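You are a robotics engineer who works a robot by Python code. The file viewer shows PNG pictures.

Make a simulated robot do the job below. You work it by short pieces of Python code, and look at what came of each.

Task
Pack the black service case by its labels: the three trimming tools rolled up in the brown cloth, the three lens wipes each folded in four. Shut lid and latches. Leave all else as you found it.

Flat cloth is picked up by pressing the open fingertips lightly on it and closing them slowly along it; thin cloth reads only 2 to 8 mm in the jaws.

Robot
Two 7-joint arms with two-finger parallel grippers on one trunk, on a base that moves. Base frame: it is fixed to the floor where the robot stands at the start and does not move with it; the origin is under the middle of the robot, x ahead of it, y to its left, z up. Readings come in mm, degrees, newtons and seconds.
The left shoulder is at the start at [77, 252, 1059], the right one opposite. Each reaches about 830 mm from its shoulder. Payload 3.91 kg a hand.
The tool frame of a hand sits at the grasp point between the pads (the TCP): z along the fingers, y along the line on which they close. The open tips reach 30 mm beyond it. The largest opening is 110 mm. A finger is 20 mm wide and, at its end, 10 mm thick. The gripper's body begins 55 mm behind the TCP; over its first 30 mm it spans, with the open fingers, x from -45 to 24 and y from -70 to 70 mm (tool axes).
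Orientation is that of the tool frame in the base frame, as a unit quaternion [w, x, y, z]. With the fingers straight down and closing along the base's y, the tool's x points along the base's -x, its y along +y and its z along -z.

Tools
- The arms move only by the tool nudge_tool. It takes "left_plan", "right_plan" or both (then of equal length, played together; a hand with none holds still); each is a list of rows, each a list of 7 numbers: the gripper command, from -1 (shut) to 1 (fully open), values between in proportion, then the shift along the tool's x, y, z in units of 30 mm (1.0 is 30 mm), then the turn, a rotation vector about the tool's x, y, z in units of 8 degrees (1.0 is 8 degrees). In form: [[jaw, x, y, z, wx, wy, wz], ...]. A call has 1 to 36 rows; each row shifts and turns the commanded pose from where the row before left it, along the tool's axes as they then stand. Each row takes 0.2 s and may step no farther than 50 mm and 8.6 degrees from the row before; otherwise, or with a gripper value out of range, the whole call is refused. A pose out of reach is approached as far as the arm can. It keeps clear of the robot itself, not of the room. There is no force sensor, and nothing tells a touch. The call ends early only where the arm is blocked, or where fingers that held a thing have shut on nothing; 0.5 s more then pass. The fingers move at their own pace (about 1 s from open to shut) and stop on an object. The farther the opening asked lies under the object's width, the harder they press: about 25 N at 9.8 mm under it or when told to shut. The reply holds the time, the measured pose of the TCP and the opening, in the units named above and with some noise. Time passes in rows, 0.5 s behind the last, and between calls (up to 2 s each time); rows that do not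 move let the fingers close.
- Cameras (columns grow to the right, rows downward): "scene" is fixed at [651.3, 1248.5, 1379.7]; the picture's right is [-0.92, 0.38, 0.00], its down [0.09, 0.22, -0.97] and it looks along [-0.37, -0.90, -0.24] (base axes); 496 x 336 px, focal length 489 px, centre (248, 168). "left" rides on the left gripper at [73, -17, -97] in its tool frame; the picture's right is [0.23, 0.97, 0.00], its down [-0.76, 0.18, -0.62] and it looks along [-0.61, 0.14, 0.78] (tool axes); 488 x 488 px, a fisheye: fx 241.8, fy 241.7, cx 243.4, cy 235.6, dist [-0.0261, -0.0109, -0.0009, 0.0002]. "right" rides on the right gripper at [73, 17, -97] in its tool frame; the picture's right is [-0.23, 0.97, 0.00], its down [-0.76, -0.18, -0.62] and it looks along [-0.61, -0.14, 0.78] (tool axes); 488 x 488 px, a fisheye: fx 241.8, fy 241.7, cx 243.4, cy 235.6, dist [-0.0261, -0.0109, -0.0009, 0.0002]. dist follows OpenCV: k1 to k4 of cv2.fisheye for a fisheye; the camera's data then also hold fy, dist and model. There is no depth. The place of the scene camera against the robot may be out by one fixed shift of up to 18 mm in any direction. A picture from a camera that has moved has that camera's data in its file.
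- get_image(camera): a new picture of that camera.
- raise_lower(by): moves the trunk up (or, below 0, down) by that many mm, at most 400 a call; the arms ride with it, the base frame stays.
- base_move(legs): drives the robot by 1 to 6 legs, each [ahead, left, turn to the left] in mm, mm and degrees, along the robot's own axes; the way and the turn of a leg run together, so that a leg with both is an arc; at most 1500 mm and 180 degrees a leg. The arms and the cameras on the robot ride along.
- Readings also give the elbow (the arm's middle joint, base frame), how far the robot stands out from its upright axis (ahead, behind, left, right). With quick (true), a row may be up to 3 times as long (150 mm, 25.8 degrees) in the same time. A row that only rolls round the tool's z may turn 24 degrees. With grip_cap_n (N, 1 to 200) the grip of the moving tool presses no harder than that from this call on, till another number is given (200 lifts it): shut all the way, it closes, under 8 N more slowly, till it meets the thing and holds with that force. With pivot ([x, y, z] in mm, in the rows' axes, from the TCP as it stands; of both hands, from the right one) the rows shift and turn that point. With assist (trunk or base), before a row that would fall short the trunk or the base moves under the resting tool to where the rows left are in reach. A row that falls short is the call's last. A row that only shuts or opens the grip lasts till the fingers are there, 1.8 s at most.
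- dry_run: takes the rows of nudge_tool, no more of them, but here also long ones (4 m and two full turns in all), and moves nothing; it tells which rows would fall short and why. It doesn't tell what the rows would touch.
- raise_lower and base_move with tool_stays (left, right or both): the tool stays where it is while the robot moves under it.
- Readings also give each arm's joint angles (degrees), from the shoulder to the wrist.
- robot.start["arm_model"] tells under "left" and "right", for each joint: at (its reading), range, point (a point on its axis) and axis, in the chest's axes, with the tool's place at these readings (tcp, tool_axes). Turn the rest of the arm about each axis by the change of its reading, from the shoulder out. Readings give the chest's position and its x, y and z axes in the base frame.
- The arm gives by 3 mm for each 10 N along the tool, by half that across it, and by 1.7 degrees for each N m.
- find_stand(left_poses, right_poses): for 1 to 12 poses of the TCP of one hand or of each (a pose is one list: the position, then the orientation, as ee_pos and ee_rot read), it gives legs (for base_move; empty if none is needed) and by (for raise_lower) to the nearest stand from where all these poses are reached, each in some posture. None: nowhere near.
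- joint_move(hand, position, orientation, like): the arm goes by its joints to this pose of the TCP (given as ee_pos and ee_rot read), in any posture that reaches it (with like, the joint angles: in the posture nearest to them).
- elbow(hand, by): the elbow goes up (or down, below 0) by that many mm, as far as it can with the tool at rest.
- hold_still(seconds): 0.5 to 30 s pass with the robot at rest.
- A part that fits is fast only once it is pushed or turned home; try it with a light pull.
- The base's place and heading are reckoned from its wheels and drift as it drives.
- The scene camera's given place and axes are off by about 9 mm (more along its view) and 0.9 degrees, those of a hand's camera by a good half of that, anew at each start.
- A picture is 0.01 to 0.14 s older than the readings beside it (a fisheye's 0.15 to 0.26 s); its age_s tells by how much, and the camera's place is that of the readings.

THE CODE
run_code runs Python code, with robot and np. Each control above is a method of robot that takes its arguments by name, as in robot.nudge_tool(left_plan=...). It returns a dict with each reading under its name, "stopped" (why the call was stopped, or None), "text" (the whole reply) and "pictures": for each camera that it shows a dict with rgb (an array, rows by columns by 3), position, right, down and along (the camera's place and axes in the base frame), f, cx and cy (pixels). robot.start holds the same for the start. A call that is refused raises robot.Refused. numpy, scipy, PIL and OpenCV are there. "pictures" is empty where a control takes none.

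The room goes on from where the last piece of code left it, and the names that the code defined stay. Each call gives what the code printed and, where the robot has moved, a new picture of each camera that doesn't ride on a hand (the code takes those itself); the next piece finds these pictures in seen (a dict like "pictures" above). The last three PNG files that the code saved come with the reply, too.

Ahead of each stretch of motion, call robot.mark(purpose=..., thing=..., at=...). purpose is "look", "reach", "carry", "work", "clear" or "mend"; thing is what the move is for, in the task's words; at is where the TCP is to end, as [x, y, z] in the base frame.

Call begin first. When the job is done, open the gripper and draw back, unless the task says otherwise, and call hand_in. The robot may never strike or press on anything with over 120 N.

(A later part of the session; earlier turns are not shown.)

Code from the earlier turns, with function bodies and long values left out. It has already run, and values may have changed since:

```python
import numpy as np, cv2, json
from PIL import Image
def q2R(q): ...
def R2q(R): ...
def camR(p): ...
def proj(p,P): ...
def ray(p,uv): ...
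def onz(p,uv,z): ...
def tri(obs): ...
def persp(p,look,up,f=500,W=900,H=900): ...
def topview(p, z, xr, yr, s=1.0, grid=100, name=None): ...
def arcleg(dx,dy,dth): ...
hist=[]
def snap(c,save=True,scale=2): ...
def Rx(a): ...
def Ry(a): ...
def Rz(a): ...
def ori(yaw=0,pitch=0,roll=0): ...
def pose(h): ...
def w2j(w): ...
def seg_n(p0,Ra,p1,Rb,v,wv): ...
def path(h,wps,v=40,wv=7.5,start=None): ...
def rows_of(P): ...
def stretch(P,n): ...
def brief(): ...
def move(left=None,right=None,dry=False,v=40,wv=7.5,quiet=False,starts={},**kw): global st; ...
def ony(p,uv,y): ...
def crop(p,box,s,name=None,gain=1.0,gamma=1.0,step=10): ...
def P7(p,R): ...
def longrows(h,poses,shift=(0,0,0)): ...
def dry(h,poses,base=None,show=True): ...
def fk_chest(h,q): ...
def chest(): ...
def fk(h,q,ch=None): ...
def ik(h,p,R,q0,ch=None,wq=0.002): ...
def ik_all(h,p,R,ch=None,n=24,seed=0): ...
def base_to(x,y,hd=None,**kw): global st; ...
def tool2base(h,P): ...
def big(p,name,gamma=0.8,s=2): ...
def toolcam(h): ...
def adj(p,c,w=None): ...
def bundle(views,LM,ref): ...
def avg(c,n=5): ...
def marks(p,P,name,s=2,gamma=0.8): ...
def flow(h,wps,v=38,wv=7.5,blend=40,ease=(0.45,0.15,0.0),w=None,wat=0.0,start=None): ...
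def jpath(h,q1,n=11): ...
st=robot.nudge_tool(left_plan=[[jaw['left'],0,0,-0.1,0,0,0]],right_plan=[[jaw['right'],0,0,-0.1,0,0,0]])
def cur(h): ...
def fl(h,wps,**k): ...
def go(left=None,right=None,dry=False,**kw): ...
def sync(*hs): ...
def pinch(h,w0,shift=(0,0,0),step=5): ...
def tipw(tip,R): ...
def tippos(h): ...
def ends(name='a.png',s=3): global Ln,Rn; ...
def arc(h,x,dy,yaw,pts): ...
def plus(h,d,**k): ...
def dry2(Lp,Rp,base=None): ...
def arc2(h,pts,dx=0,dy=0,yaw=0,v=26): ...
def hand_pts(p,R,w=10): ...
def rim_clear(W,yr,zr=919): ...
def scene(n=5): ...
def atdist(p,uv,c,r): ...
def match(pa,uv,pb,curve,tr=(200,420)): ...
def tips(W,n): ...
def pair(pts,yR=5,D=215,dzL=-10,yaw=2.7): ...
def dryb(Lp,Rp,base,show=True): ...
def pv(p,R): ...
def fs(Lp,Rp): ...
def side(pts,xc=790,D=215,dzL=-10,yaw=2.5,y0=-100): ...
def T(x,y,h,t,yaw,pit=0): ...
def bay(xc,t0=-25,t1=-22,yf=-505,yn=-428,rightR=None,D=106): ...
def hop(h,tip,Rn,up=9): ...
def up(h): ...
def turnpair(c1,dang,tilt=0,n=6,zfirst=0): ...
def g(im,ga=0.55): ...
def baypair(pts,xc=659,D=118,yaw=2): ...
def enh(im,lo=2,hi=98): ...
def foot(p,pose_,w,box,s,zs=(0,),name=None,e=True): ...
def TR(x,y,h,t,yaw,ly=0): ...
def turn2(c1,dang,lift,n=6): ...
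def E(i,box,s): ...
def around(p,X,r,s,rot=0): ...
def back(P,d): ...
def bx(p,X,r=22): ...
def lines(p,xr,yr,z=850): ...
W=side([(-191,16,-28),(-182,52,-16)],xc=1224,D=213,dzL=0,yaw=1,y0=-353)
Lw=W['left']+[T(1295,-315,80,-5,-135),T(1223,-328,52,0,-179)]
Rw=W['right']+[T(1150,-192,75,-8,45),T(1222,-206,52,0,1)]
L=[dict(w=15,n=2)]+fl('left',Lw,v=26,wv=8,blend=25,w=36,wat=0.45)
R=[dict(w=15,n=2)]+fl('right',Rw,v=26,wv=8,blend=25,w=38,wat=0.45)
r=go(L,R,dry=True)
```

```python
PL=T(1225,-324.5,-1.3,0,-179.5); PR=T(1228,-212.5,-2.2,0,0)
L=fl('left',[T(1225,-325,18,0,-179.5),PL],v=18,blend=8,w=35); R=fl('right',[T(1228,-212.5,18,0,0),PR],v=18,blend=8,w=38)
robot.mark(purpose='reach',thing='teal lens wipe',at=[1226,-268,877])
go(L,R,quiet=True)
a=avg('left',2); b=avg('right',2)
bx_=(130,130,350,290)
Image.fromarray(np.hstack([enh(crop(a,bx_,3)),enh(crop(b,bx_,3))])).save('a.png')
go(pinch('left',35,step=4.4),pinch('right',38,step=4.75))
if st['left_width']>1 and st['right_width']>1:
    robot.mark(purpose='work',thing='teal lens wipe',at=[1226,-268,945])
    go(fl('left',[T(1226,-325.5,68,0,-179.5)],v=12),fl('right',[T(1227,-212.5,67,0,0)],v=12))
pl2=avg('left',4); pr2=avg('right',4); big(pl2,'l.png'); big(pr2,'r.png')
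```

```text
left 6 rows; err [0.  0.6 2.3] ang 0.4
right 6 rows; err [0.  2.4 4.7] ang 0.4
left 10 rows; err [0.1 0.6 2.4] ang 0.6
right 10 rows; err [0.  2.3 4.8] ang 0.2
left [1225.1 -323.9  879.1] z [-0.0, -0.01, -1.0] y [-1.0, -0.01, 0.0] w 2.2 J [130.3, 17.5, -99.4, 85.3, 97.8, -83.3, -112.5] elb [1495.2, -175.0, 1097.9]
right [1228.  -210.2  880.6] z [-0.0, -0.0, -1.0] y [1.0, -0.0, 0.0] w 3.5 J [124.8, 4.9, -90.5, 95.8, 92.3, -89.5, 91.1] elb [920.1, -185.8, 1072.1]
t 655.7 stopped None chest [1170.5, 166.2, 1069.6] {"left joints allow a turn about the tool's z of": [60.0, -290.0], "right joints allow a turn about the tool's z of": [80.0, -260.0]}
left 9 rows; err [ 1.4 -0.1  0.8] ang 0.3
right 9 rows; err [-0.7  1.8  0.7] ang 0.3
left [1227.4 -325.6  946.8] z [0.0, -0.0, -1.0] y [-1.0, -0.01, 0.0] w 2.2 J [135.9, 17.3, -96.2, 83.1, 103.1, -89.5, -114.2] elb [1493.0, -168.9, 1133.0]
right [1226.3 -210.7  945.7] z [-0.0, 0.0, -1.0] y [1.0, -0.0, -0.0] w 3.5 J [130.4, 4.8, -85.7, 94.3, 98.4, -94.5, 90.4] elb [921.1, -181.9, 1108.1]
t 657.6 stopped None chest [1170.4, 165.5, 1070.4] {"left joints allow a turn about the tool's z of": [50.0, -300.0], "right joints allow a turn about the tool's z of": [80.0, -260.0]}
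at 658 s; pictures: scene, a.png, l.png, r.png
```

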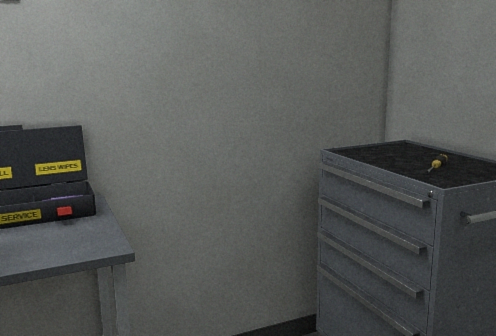

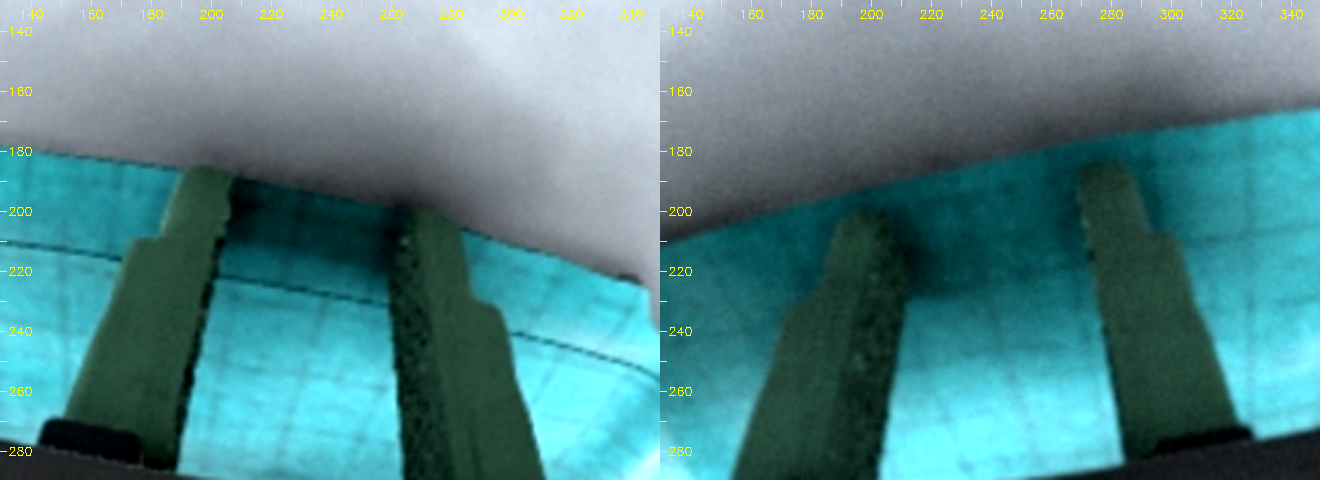

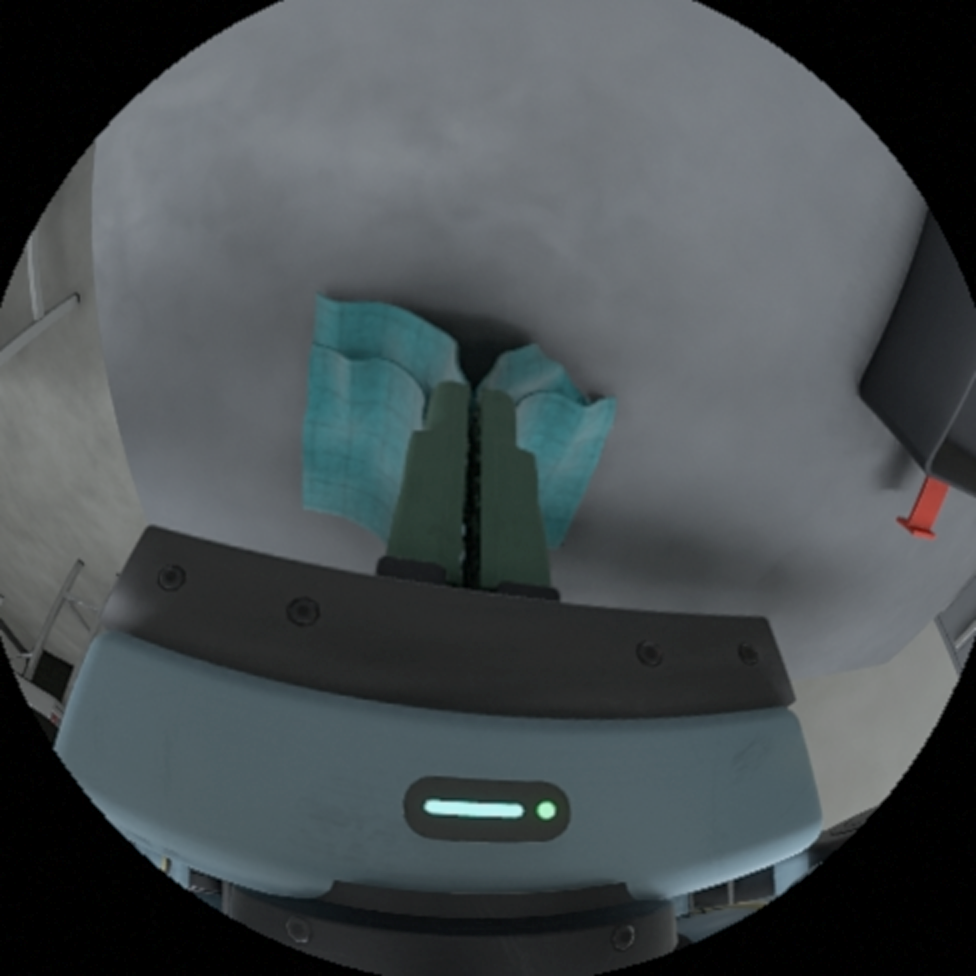

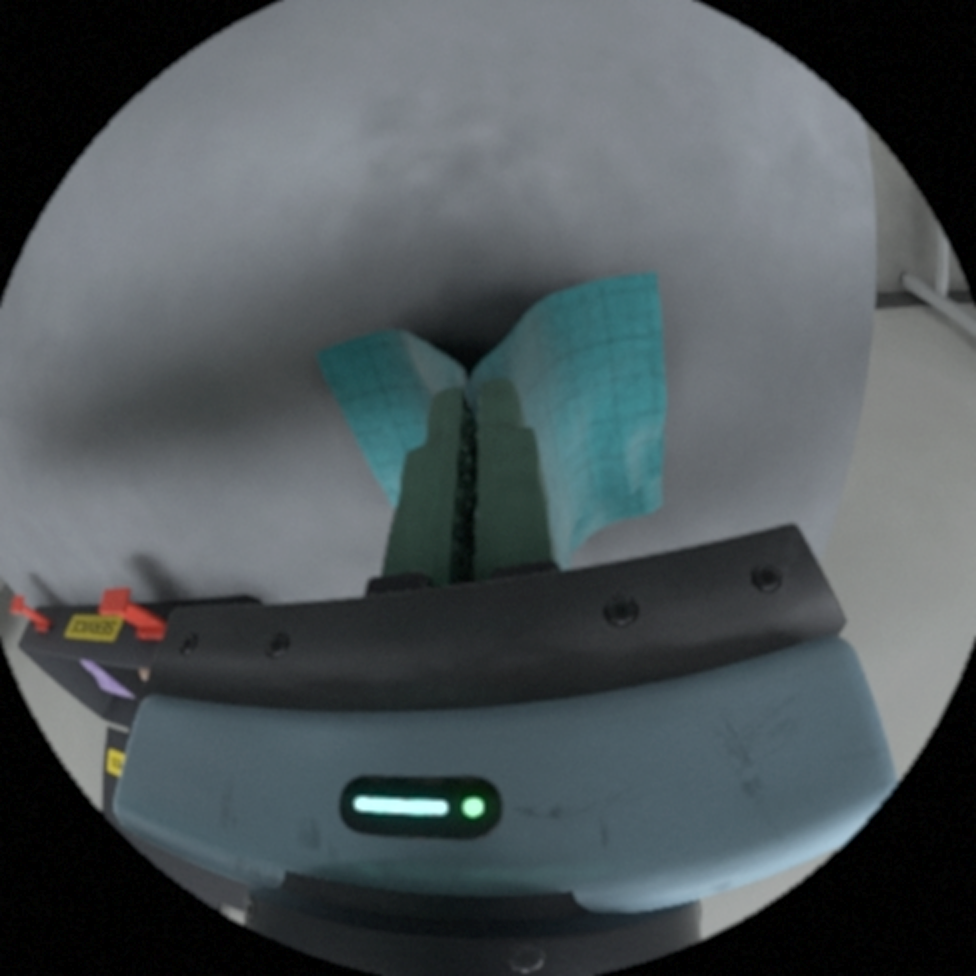

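```python
robot.mark(purpose='work',thing='teal lens wipe',at=[1275,-280,975])
go(fl('left',[T(1238,-328,82,0,-179.5),T(1276,-338,94,0,-179.5)],v=10,blend=8),fl('right',[T(1239,-215,81,0,0),T(1277,-225,93,0,0)],v=10,blend=8))
pl2=avg('left',5); pr2=avg('right',3)
Image.fromarray(np.hstack([enh(crop(pl2,(180,120,330,270),5),0.5,99.5),enh(crop(pr2,(160,110,310,260),4),0.5,99.5).repeat(1,0)[:750] if 0 else enh(crop(pr2,(160,110,310,260),5),0.5,99.5)])).save('a.png')
```

```text
left 9 rows; err [ 1.4 -0.3  0.5] ang 0.3
right 9 rows; err [-0.9  1.9  1.1] ang 0.2
left [1277.4 -338.3  972.5] z [0.0, -0.0, -1.0] y [-1.0, -0.01, 0.0] w 2.2 J [137.5, 23.2, -94.4, 83.1, 103.5, -93.3, -119.5] elb [1527.0, -158.1, 1137.9]
right [1276.1 -223.1  972.1] z [0.0, -0.0, -1.0] y [1.0, -0.0, 0.0] w 3.5 J [133.4, -4.2, -84.5, 81.1, 100.1, -96.0, 86.7] elb [972.9, -174.9, 1123.9]
t 659.7 stopped None chest [1170.6, 165.2, 1069.1] {"left joints allow a turn about the tool's z of": [50.0, -260.0], "right joints allow a turn about the tool's z of": [90.0, -260.0]}
at 660 s; pictures: scene, a.png
```

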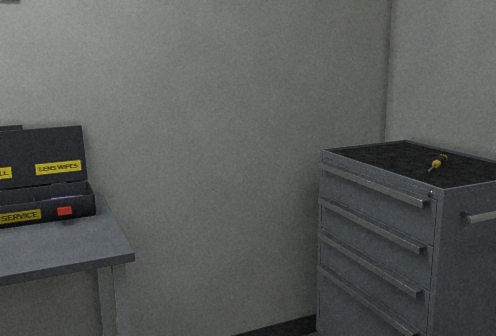

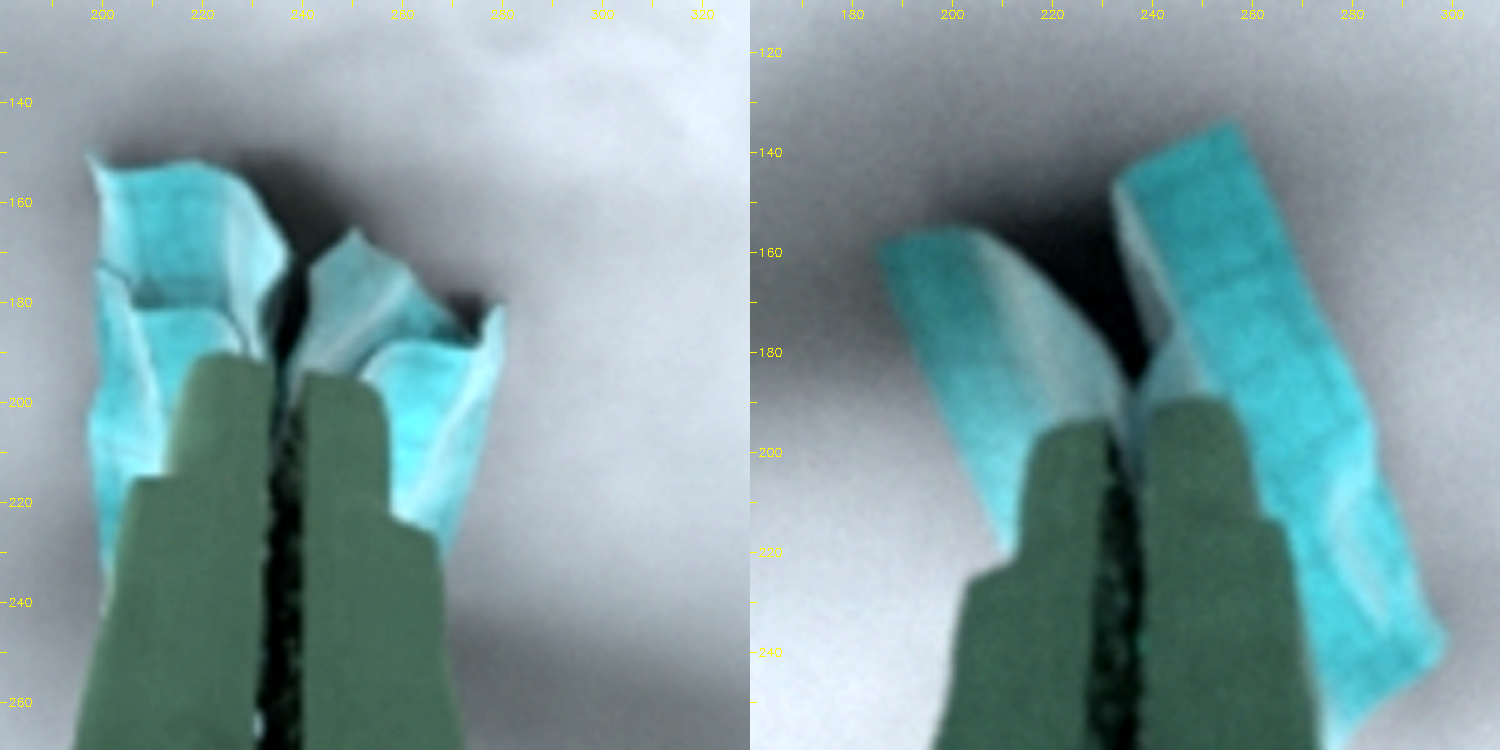

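```python
go(fl('left',[T(1286,-340,135,0,-179.5)],v=10),fl('right',[T(1287,-227,134,0,0)],v=10))
pl2=avg('left',2); pl2=avg('left',5); pr2=avg('right',4)
Image.fromarray(np.hstack([enh(crop(pl2,(190,110,290,210),7),0.5,99.5),enh(crop(pr2,(185,110,285,210),7),0.5,99.5)])).save('a.png')
```

```text
left 7 rows; err [ 1.1 -0.3  0.5] ang 0.4
right 7 rows; err [-1.   2.5  1.3] ang 0.2
left [1287.1 -340.3 1013.5] z [0.0, 0.0, -1.0] y [-1.0, -0.02, -0.0] w 2.2 J [141.1, 23.4, -93.3, 80.4, 106.2, -96.9, -121.7] elb [1527.0, -152.1, 1158.0]
right [1286.  -224.5 1013.3] z [0.0, -0.0, -1.0] y [1.0, -0.0, 0.0] w 3.5 J [136.8, -6.9, -81.5, 75.6, 102.3, -99.8, 84.9] elb [988.3, -166.9, 1144.1]
t 661.5 stopped None chest [1170.6, 165.3, 1069.4] {"left joints allow a turn about the tool's z of": [50.0, -180.0], "right joints allow a turn about the tool's z of": [90.0, -210.0]}
at 662 s; pictures: scene, a.png
```

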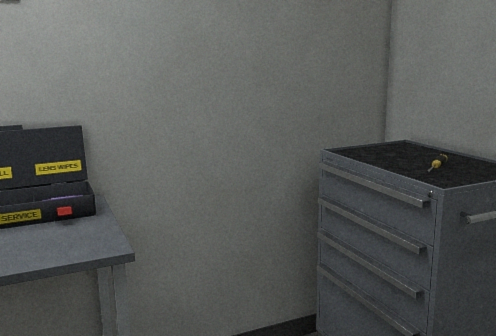

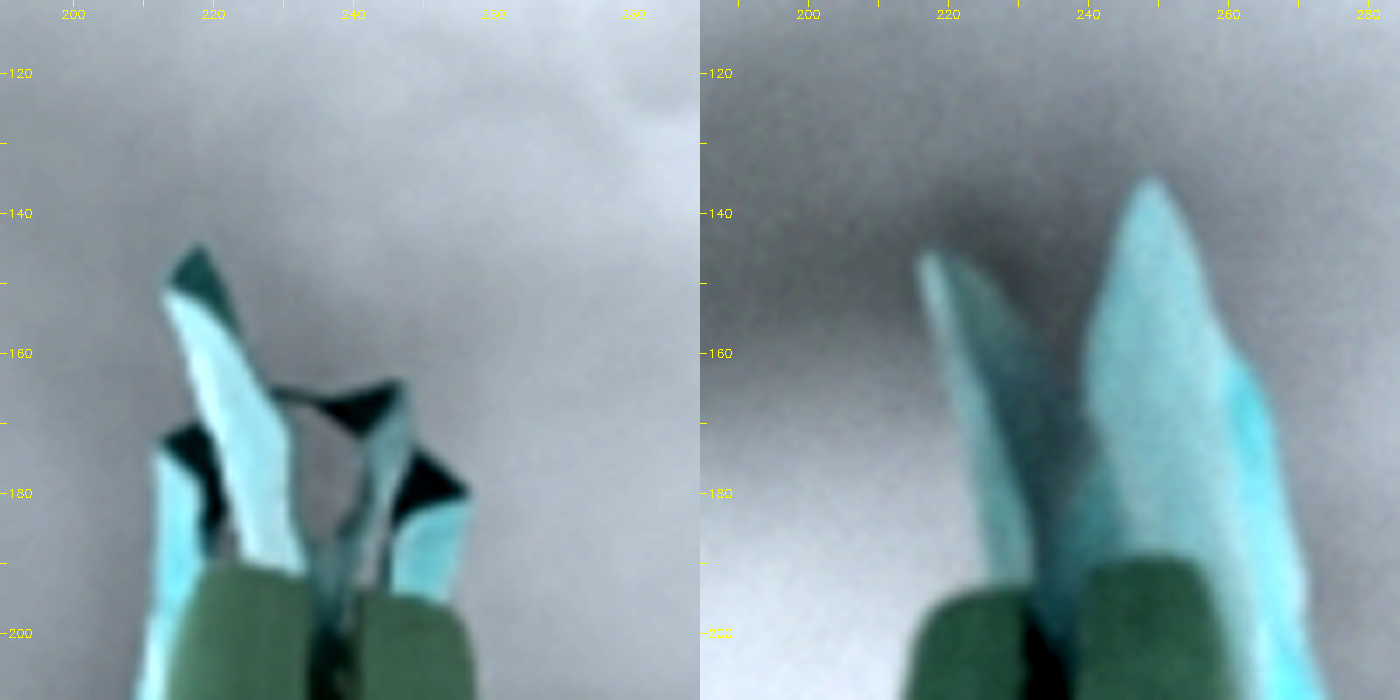

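```python
def turn3(c1,dang,n=6):
    tL=cur('left')[0]+30*cur('left')[1][:,2]; tR=cur('right')[0]+30*cur('right')[1][:,2]; c0=(tL+tR)/2; out={}
    for h,t in (('left',tL),('right',tR)):
        out[h]=[tipw(c0+(np.array(c1)-c0)*s+Rz(dang*s)@(t-c0),Rz(dang*s)@cur(h)[1]) for s in np.linspace(0,1,n+1)[1:]]
    return out
W=turn3([1165,-296,1042],91.5)
L=fl('left',W['left'],v=18,wv=6,blend=20); R=fl('right',W['right'],v=18,wv=6,blend=20)
r=go(L,R,dry=True)
if 'every row' in r['text']:
    robot.mark(purpose='carry',thing='teal lens wipe',at=[659,-322,1072])
    go(L,R)
    base_to(664,200,-90); sync()
    pl2=avg('left',5); pr2=avg('right',5); big(pl2,'l.png'); big(pr2,'r.png')
```

```text
18 rows; every row is in reach
left 18 rows; err [0.5 0.  0.1] ang 0.4
right 18 rows; err [-0.3  2.1  1. ] ang 0.3
left [1222.  -295.  1072.6] z [-0.0, -0.0, -1.0] y [0.04, -1.0, -0.0] w 2.2 J [152.8, 15.7, -98.7, 80.5, 118.8, -94.7, -23.9] elb [1484.1, -136.0, 1222.1]
right [1108.2 -294.9 1072.5] z [0.0, 0.0, -1.0] y [-0.02, 1.0, -0.0] w 3.4 J [143.6, 17.8, -85.0, 81.9, 109.0, -103.6, -23.9] elb [845.9, -155.2, 1180.0]
t 666.1 stopped None chest [1170.5, 165.4, 1070.1] {"left joints allow a turn about the tool's z of": [150.0, -200.0], "right joints allow a turn about the tool's z of": [210.0, -150.0]}
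t: 671.3
left_ee_pos: [721.3, -322.3, 1072.3]
left_ee_rot: [0.0, 1.0, 0.019, -0.002]
left_width: 2.2
left_joint angles: [152.8, 15.7, -98.7, 80.5, 118.8, -94.7, -24.0]
left_elbow: [984.1, -164.0, 1222.0]
right_ee_pos: [607.4, -321.4, 1072.5]
right_ee_rot: [0.001, -0.01, 1.0, 0.0]
right_width: 3.4
right_joint angles: [143.6, 17.9, -85.0, 82.0, 109.0, -103.6, -23.8]
right_elbow: [344.1, -180.9, 1180.0]
trunk travel left (down, up): [-322.0, 192.0]
robot x, y, heading: [671.4, 196.0, -90.3]
stands out: [580.0, 310.0, 380.0, 400.0]
chest position: [671.3, 138.4, 1070.0]
chest axes: [[-0.0015, -0.8441, -0.5362], [1.0, -0.0015, -0.0004], [-0.0005, -0.5362, 0.8441]]
at 672 s; pictures: scene, l.png, r.png
```

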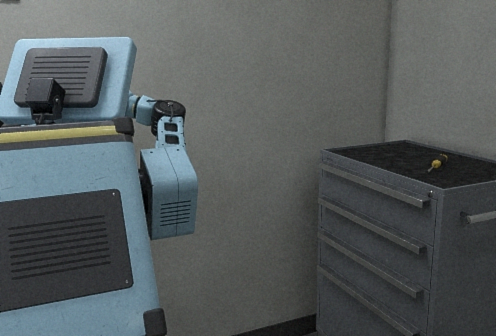

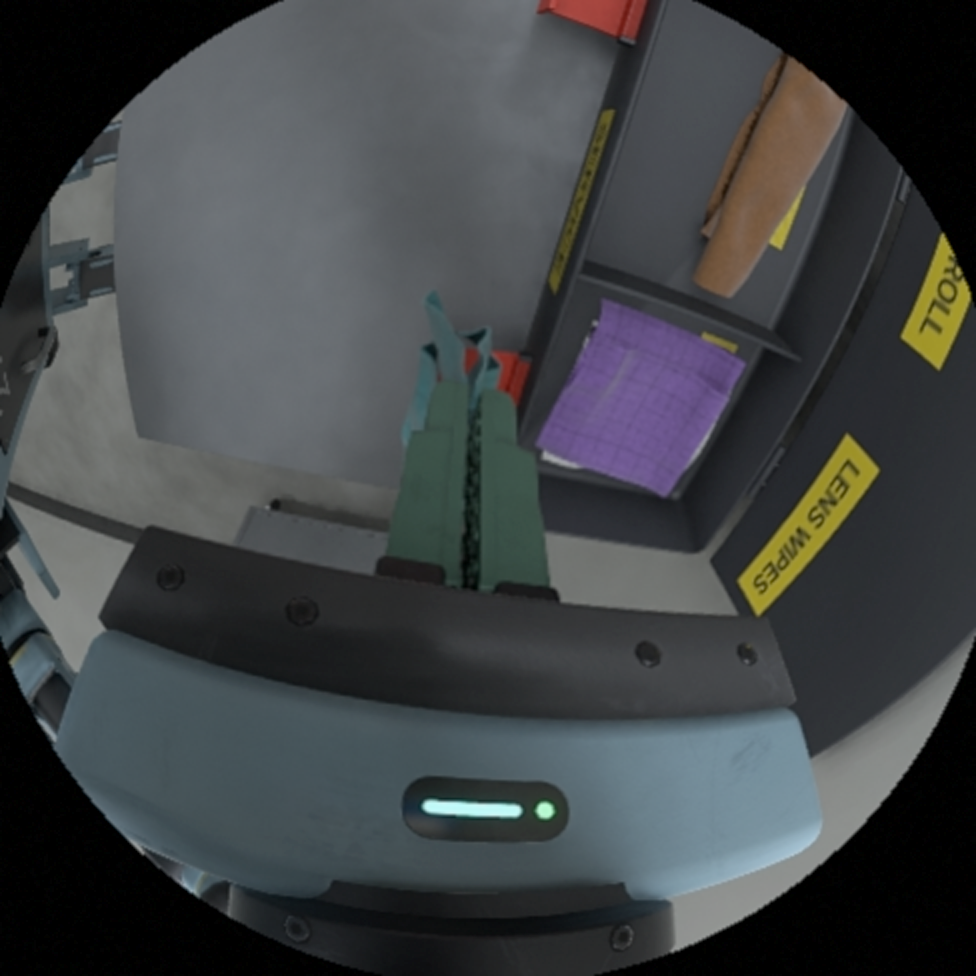

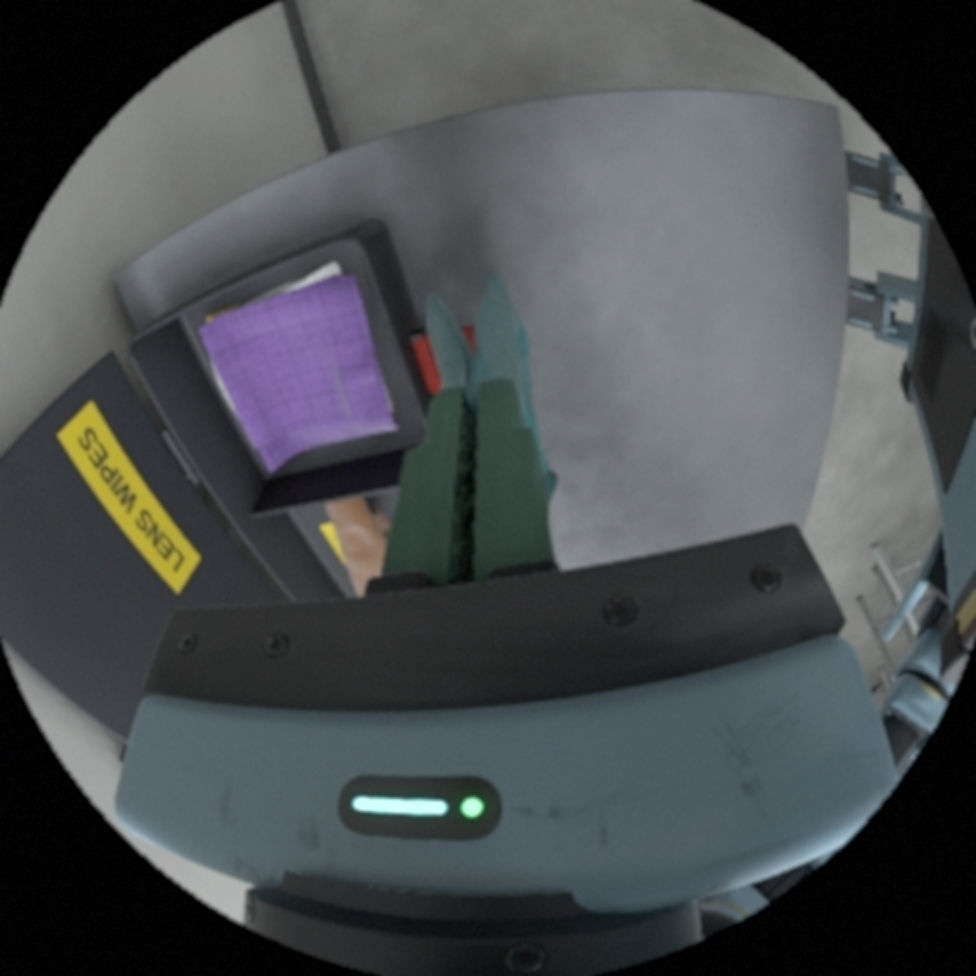

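```python
for n,a,b in [('front-div',(301.5,149.5),(198.5,214)),('front-right',(268.5,222.5),(177,138)),('rear-right',(333.5,248),(99.5,163.5)),('rear-div',(372.5,180.5),(136,236.5)),('divider top',(402,180),(125.5,257))]:
    print(n,tri([(pl2,a),(pr2,b)]))
for uv in [(68,170),(184,118),(120,143)]: print('rim',onz(pr2,uv,918).round(0))
for uv in [(349,275),(275,268)]: print('rimL',onz(pl2,uv,918).round(0))
```

```text
front-div (array([ 719.9, -413.2,  853.8]), [1.9, 1.9])
front-right (array([ 593. , -405.7,  859.3]), [1.3, 1.3])
rear-right (array([ 586.6, -524.4,  879.6]), [1.4, 1.4])
rear-div (array([ 721.7, -522. ,  881.6]), [1.1, 1.1])
divider top (array([ 746.8, -553.2,  900.6]), [1.2, 1.2])
rim [ 569. -554.  918.]
rim [ 562. -374.  918.]
rim [ 565. -457.  918.]
rimL [ 568. -555.  918.]
rimL [ 555. -423.  918.]
at 672 s; pictures: none, as the robot has not moved
```

```python
W=baypair([(-334,1008,4),(-396,979,0),(-451,933,-8),(-493,900,-13),(-514,883,-15)],xc=654,D=114.5)
L=fl('left',W['left'],v=15,blend=20); R=fl('right',W['right'],v=15,blend=20)
r=go(L,R,dry=True)
if 'every row' in r['text']:
    robot.mark(purpose='carry',thing='teal lens wipe',at=[656,-506,912])
    go(L,R)
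    pl2=avg('left',5); pr2=avg('right',4); big(pl2,'l.png'); big(pr2,'r.png')
    Image.fromarray(enh(crop(pl2,(60,150,260,300),6),1,99.5)).save('a.png')
```

```text
20 rows; every row is in reach
left 20 rows; err [-1.9  0.3 -0.1] ang 0.4
right 20 rows; err [ 0.9  0.9 -0.8] ang 0.4
left [ 711.3 -503.9  911.9] z [0.01, -0.26, -0.97] y [0.03, -0.97, 0.26] w 2.2 J [132.5, 0.0, -107.4, 44.0, 99.2, -74.9, -44.8] elb [894.1, -208.0, 1109.9]
right [ 599.6 -507.3  911.2] z [0.01, -0.25, -0.97] y [-0.04, 0.97, -0.25] w 3.4 J [127.0, 5.7, -92.8, 47.8, 85.6, -80.1, -49.5] elb [414.9, -210.8, 1084.9]
t 676.0 stopped None chest [670.6, 138.9, 1070.9] {"left joints allow a turn about the tool's z of": [120.0, -220.0], "right joints allow a turn about the tool's z of": [220.0, -120.0]}
at 676 s; pictures: scene, l.png, r.png, a.png
```

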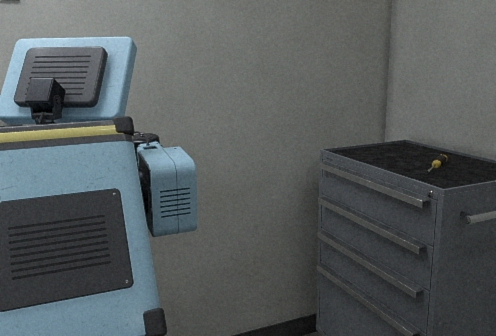

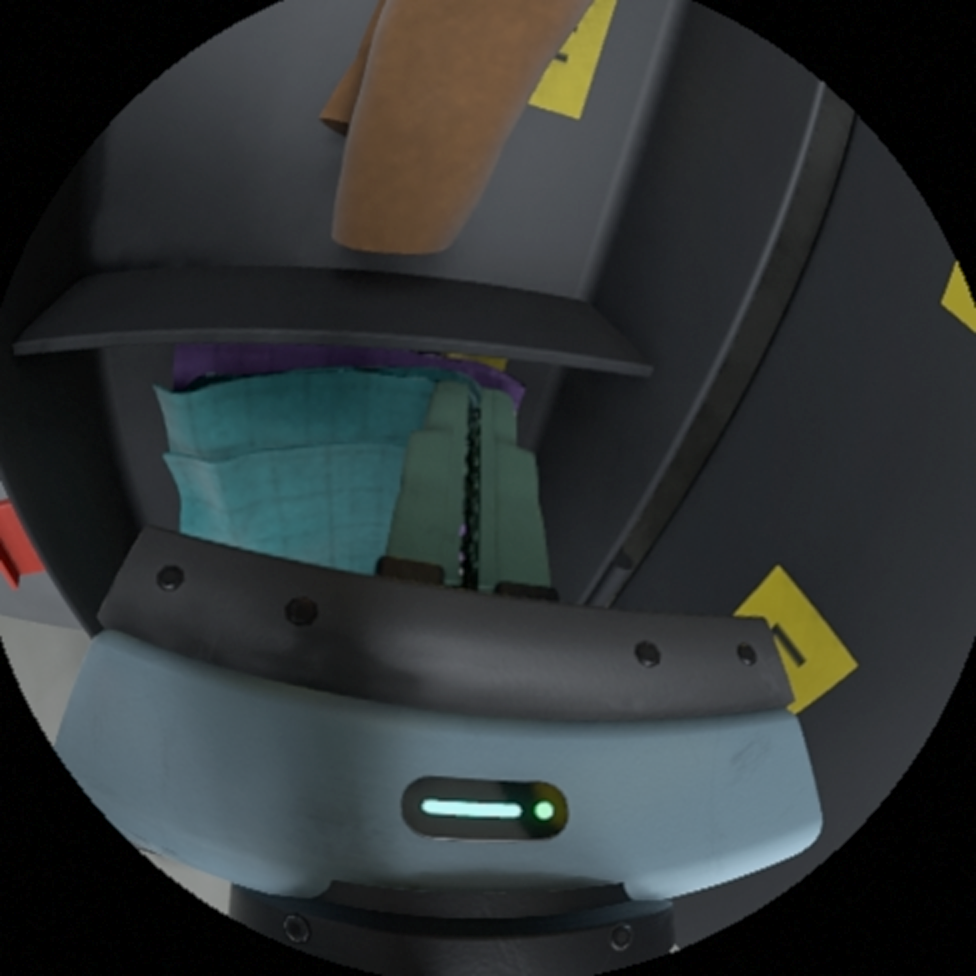

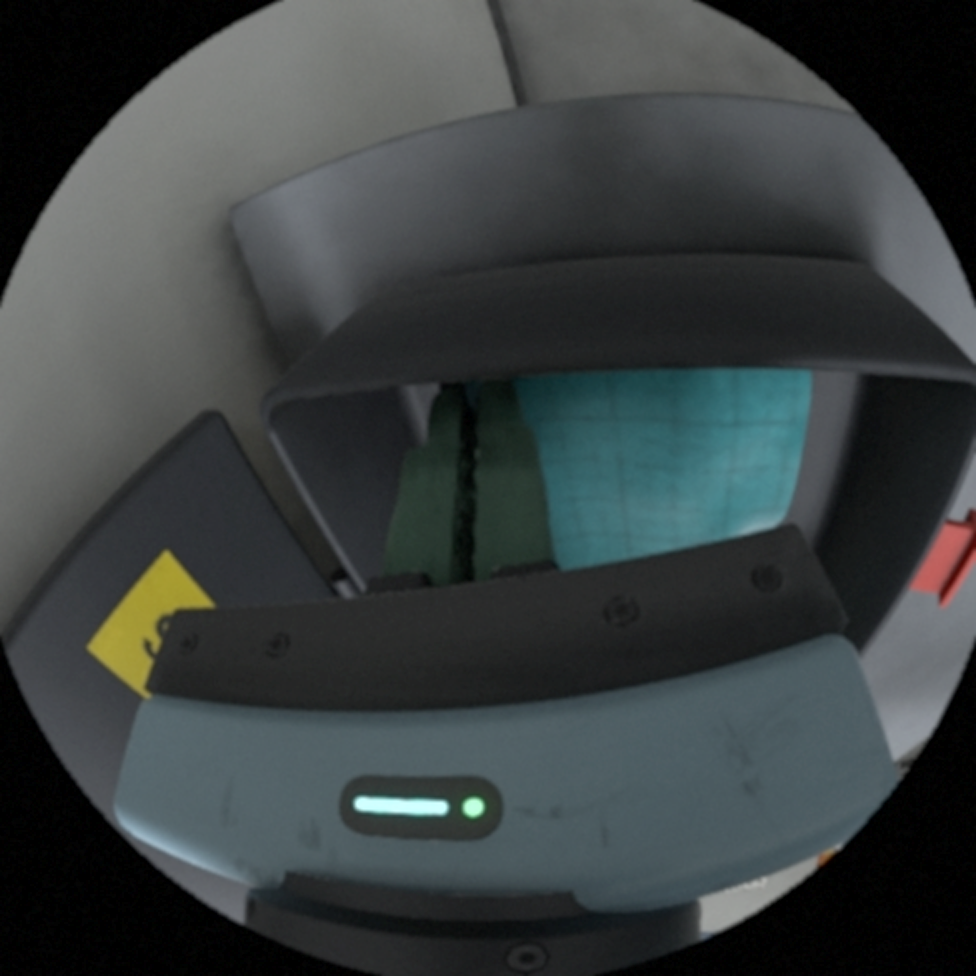

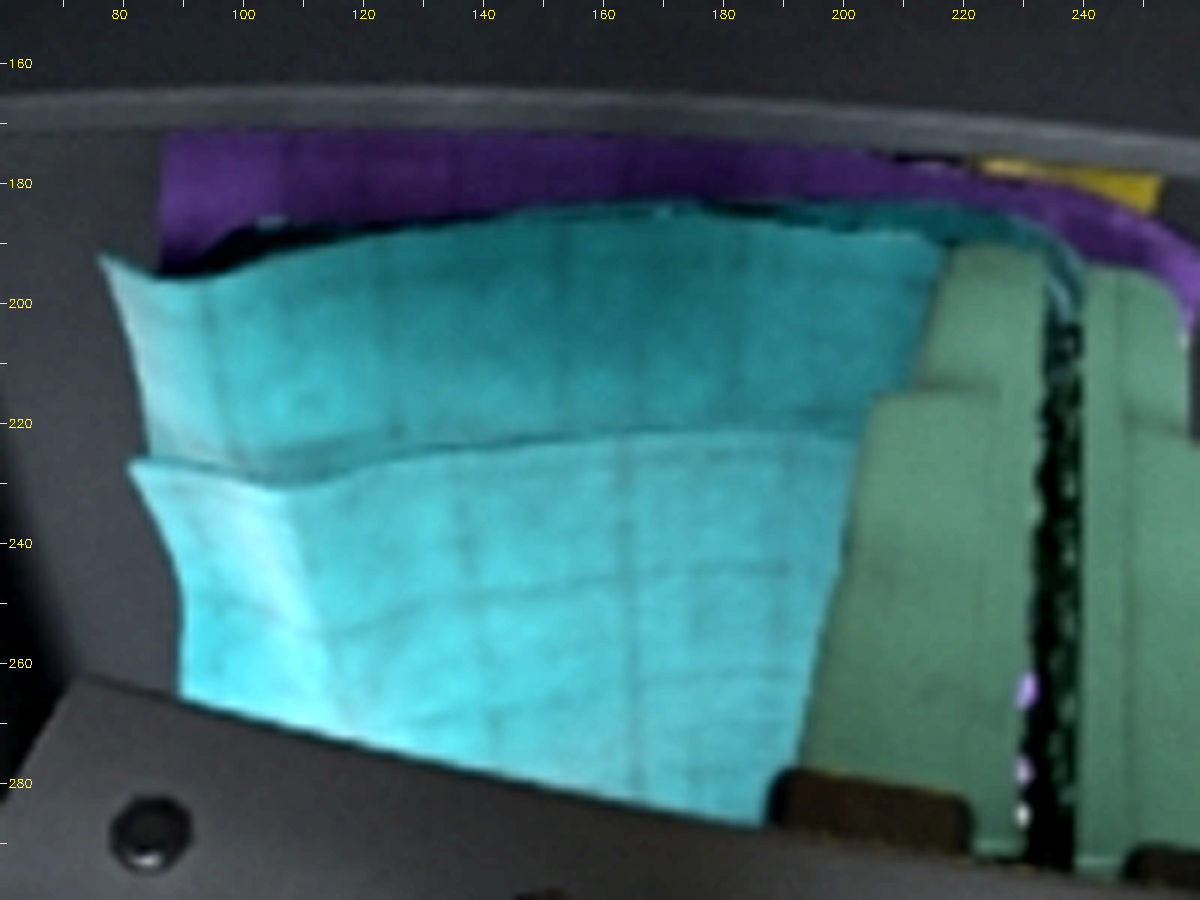

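```python
W=baypair([(-516,877,-15)],xc=654,D=114.5)
go([dict(p=W['left'][0][0],R=W['left'][0][1],n=1),dict(w=15,n=2)],[dict(p=W['right'][0][0],R=W['right'][0][1],n=1),dict(w=15,n=2)],quiet=True)
robot.mark(purpose='clear',thing='teal lens wipe',at=[655,-440,1030])
W=baypair([(-527,881,-15),(-524,908,-15),(-490,965,-15),(-452,1000,-15)],xc=654,D=114.5)
L=fl('left',W['left'],v=16,blend=8); R=fl('right',W['right'],v=16,blend=8)
go(L,R)
pl=avg('left',6); pr=avg('right',6)
big(pl,'l.png'); big(pr,'r.png')
a=topview(pl,875,(555,755),(-580,-370),3,20); b=topview(pr,875,(555,755),(-580,-370),3,20)
Image.fromarray(g(np.hstack([a,b]))).save('a.png')
```

```text
left 3 rows; err [-0.3  0.   0.3] ang 0.2
right 3 rows; err [-0.6  0.7  0. ] ang 0.4
left 13 rows; err [-0.2  0.2  0.1] ang 0.1
right 13 rows; err [-0.7  0.5  0.2] ang 0.1
left [ 710.8 -442.  1029.1] z [0.01, -0.26, -0.97] y [0.03, -0.97, 0.26] w 15.4 J [146.8, 7.5, -104.8, 62.9, 104.3, -82.9, -34.7] elb [936.8, -186.2, 1191.0]
right [ 595.9 -445.7 1029.2] z [0.01, -0.26, -0.97] y [-0.03, 0.97, -0.26] w 15.4 J [138.5, 13.7, -89.6, 66.3, 91.2, -90.7, -39.4] elb [369.1, -195.0, 1152.0]
t 684.5 stopped None chest [670.7, 138.8, 1070.8] {"left joints allow a turn about the tool's z of": [130.0, -210.0], "right joints allow a turn about the tool's z of": [210.0, -130.0]}
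at 685 s; pictures: scene, l.png, r.png, a.png
```

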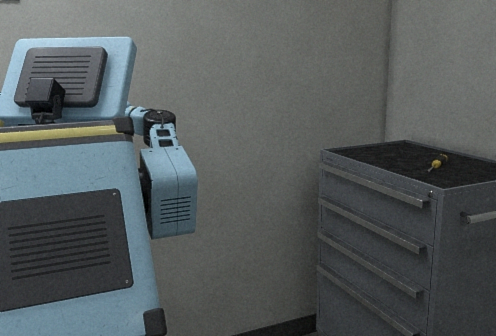

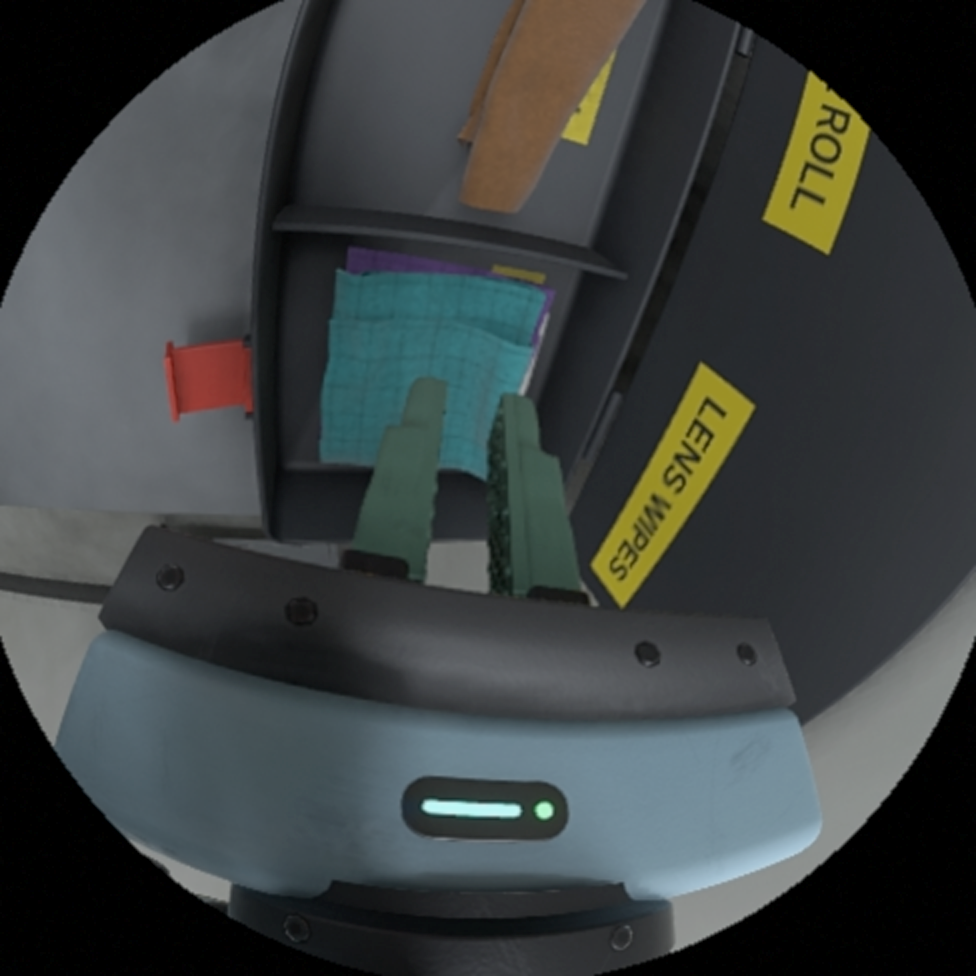

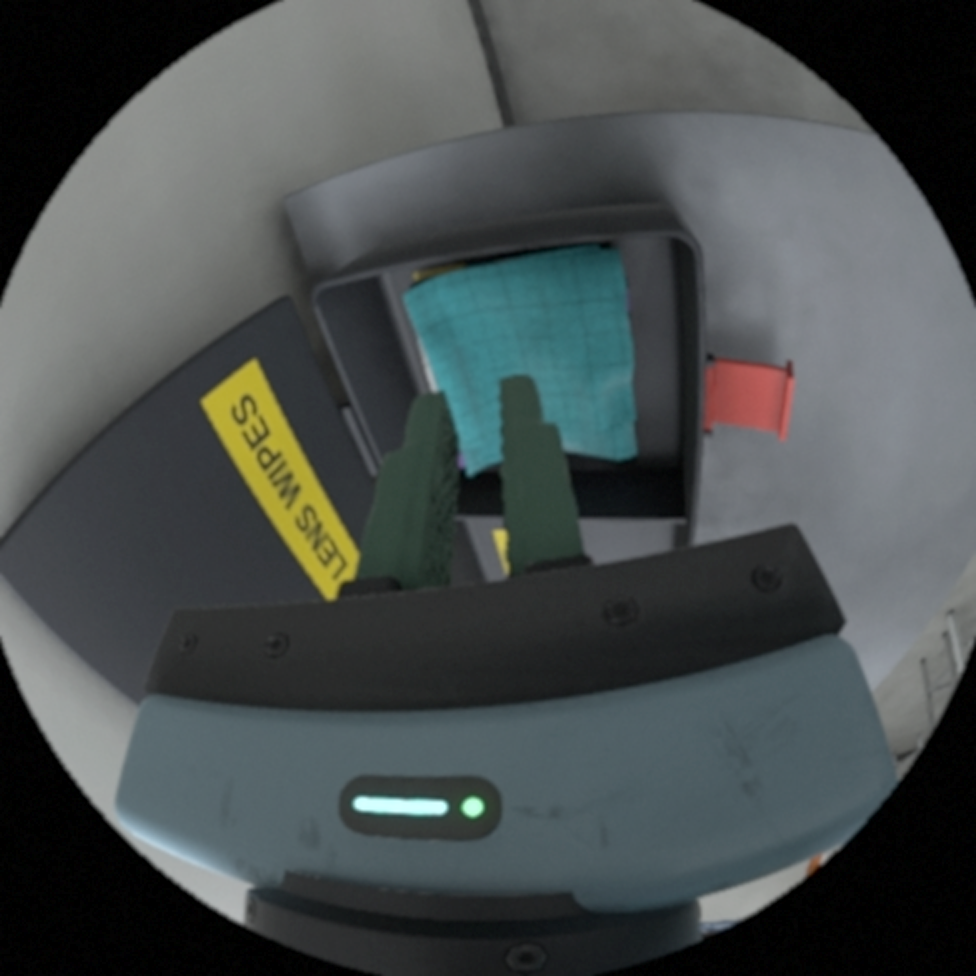

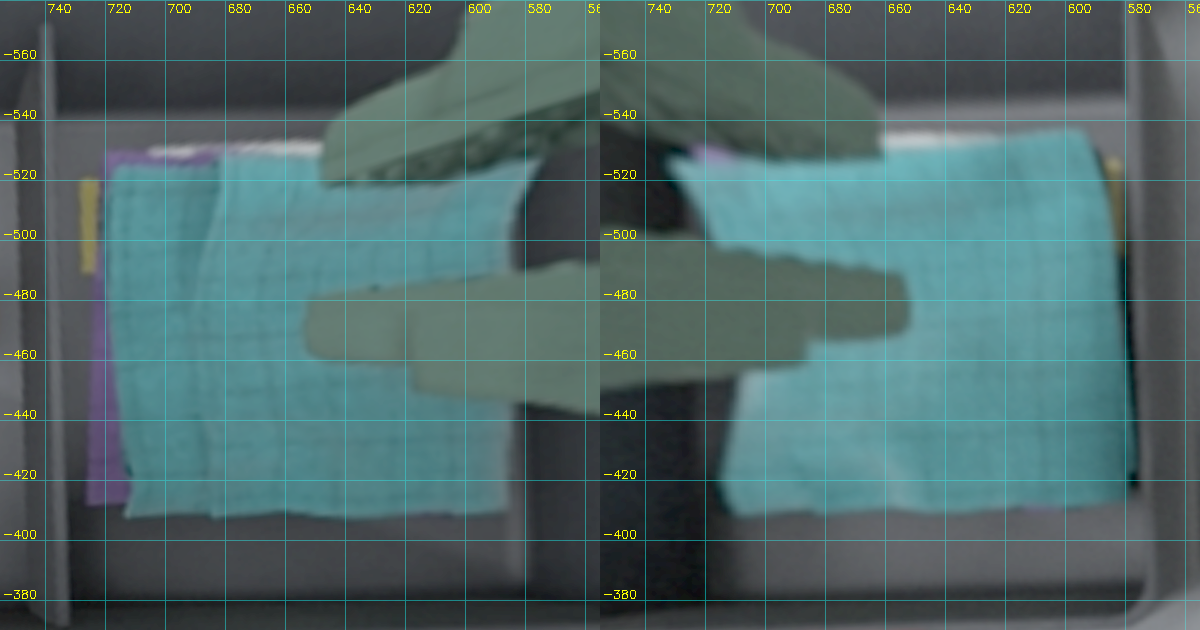

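```python
for n,a,b in [('front-div',(168,135),(319,229)),('front-right',(160,230),(307,122)),('rear-div',(274,145),(235,238)),('lid label',(311,304),(128,180)),('label2',(295,285),(100,200))]:
    print(n,tri([(pl,a),(pr,b)]))
print(len(hist))
# pictures that show the lid's top
tgt=np.array([[565,-635,1106],[790,-625,1115],[1018,-615,1106]],float)
for i,(c,p) in enumerate(hist):
    uv=proj(p,tgt); d=tgt-p['position']
    ok=[bool(np.hypot(u[0]-243,u[1]-236)<255 and 0<u[0]<488 and 0<u[1]<488 and (u[1]<262 or (u[0]<70 or u[0]>425) and u[1]<300) and np.dot(dd,p['along'])>0) for u,dd in zip(uv,d)]
    if any(ok): print(i,c,np.round(p['position']),ok,uv.round(0)[ok].tolist())
```

```text
front-div (array([ 712.5, -407.6,  875.4]), [0.4, 0.4])
front-right (array([ 579.3, -413. ,  865.3]), [2.4, 2.4])
rear-div (array([ 722.2, -519.4,  886. ]), [0.6, 0.6])
lid label (array([ 582.2, -570.1,  986.9]), [14.1, 14.1])
label2 (array([ 587.7, -574.3,  984.4]), [16.3, 16.3])
314
2 left [1212.  -42. 1138.] [True, True, False] [[5.0, 270.0], [46.0, 293.0]]
4 left [1212.  -42. 1138.] [True, True, False] [[5.0, 270.0], [46.0, 293.0]]
6 left [1252. -272. 1137.] [False, False, True] [[54.0, 284.0]]
55 right [ 946. -180.  915.] [False, False, True] [[41.0, 201.0]]
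67 right [ 695. -344. 1096.] [False, True, False] [[22.0, 279.0]]
69 right [ 695. -344. 1096.] [False, True, False] [[22.0, 279.0]]
123 left [ 906. -166. 1346.] [False, True, False] [[455.0, 254.0]]
125 left [ 906. -166. 1346.] [False, True, False] [[455.0, 254.0]]
137 left [977. -85. 972.] [False, True, False] [[467.0, 288.0]]
138 right [616. -54. 969.] [False, True, False] [[21.0, 285.0]]
139 left [977. -85. 972.] [False, True, False] [[467.0, 288.0]]
140 left [1111. -140. 1061.] [False, True, False] [[436.0, 300.0]]
141 right [ 672. -128. 1329.] [False, True, False] [[19.0, 256.0]]
142 left [1111. -140. 1061.] [False, True, False] [[436.0, 300.0]]
143 right [ 672. -128. 1329.] [False, True, False] [[19.0, 256.0]]
144 right [ 672. -128. 1329.] [False, True, False] [[19.0, 256.0]]
160 left [961. -59. 978.] [False, True, False] [[465.0, 293.0]]
184 right [716.  27. 932.] [True, True, True] [[29.0, 109.0], [52.0, 184.0], [93.0, 251.0]]
203 right [ 525. -321. 1170.] [True, False, False] [[13.0, 232.0]]
205 right [ 525. -321. 1170.] [True, False, False] [[13.0, 232.0]]
211 right [ 527. -431. 1129.] [True, False, False] [[2.0, 249.0]]
265 left [1286. -307. 1242.] [False, False, True] [[56.0, 284.0]]
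267 left [1286. -307. 1242.] [False, False, True] [[56.0, 284.0]]
at 685 s; pictures: none, as the robot has not moved
```

```python
def vw(p,X,r,s,asp=0.75,lo=1,hi=99.5,gam=0.8):
    a=np.array(X,float)-p['position']; a/=np.linalg.norm(a); rt=np.cross(a,[0,0,1.]); rt/=np.linalg.norm(rt); dn=np.cross(a,rt)
    xs=np.arange(-r,r,1/s); ys=np.arange(-asp*r,asp*r,1/s); U,V=np.meshgrid(xs,ys)
    P=np.array(X)+U[...,None]*rt+V[...,None]*dn; uv=proj(p,P).astype(np.float32)
    im=cv2.remap(p['rgb'],uv[...,0],uv[...,1],cv2.INTER_CUBIC); im=np.ascontiguousarray((255*(enh(im,lo,hi)/255.)**gam).astype(np.uint8))
    cv2.putText(im,str(np.round(p['position'])),(5,15),0,0.5,(255,255,0),1); return im
ims=[vw(hist[184][1],[790,-560,1000],300,1.1,0.6),vw(hist[2][1],[790,-560,1000],300,1.1,0.6),vw(hist[267][1],[1000,-590,1000],200,1.65,0.6),vw(hist[6][1],[1000,-590,1000],200,1.65,0.6),vw(hist[55][1],[900,-590,1020],200,1.65,0.6),vw(hist[205][1],[600,-590,1000],200,1.65,0.6)]
ims=[i[:395,:659] for i in ims]
Image.fromarray(np.vstack([np.hstack(ims[0:2]),np.hstack(ims[2:4]),np.hstack(ims[4:6])])).save('a.png')
big(hist[267][1],'b.png',gamma=0.6)
```

```text
at 685 s; pictures: a.png, b.png
```

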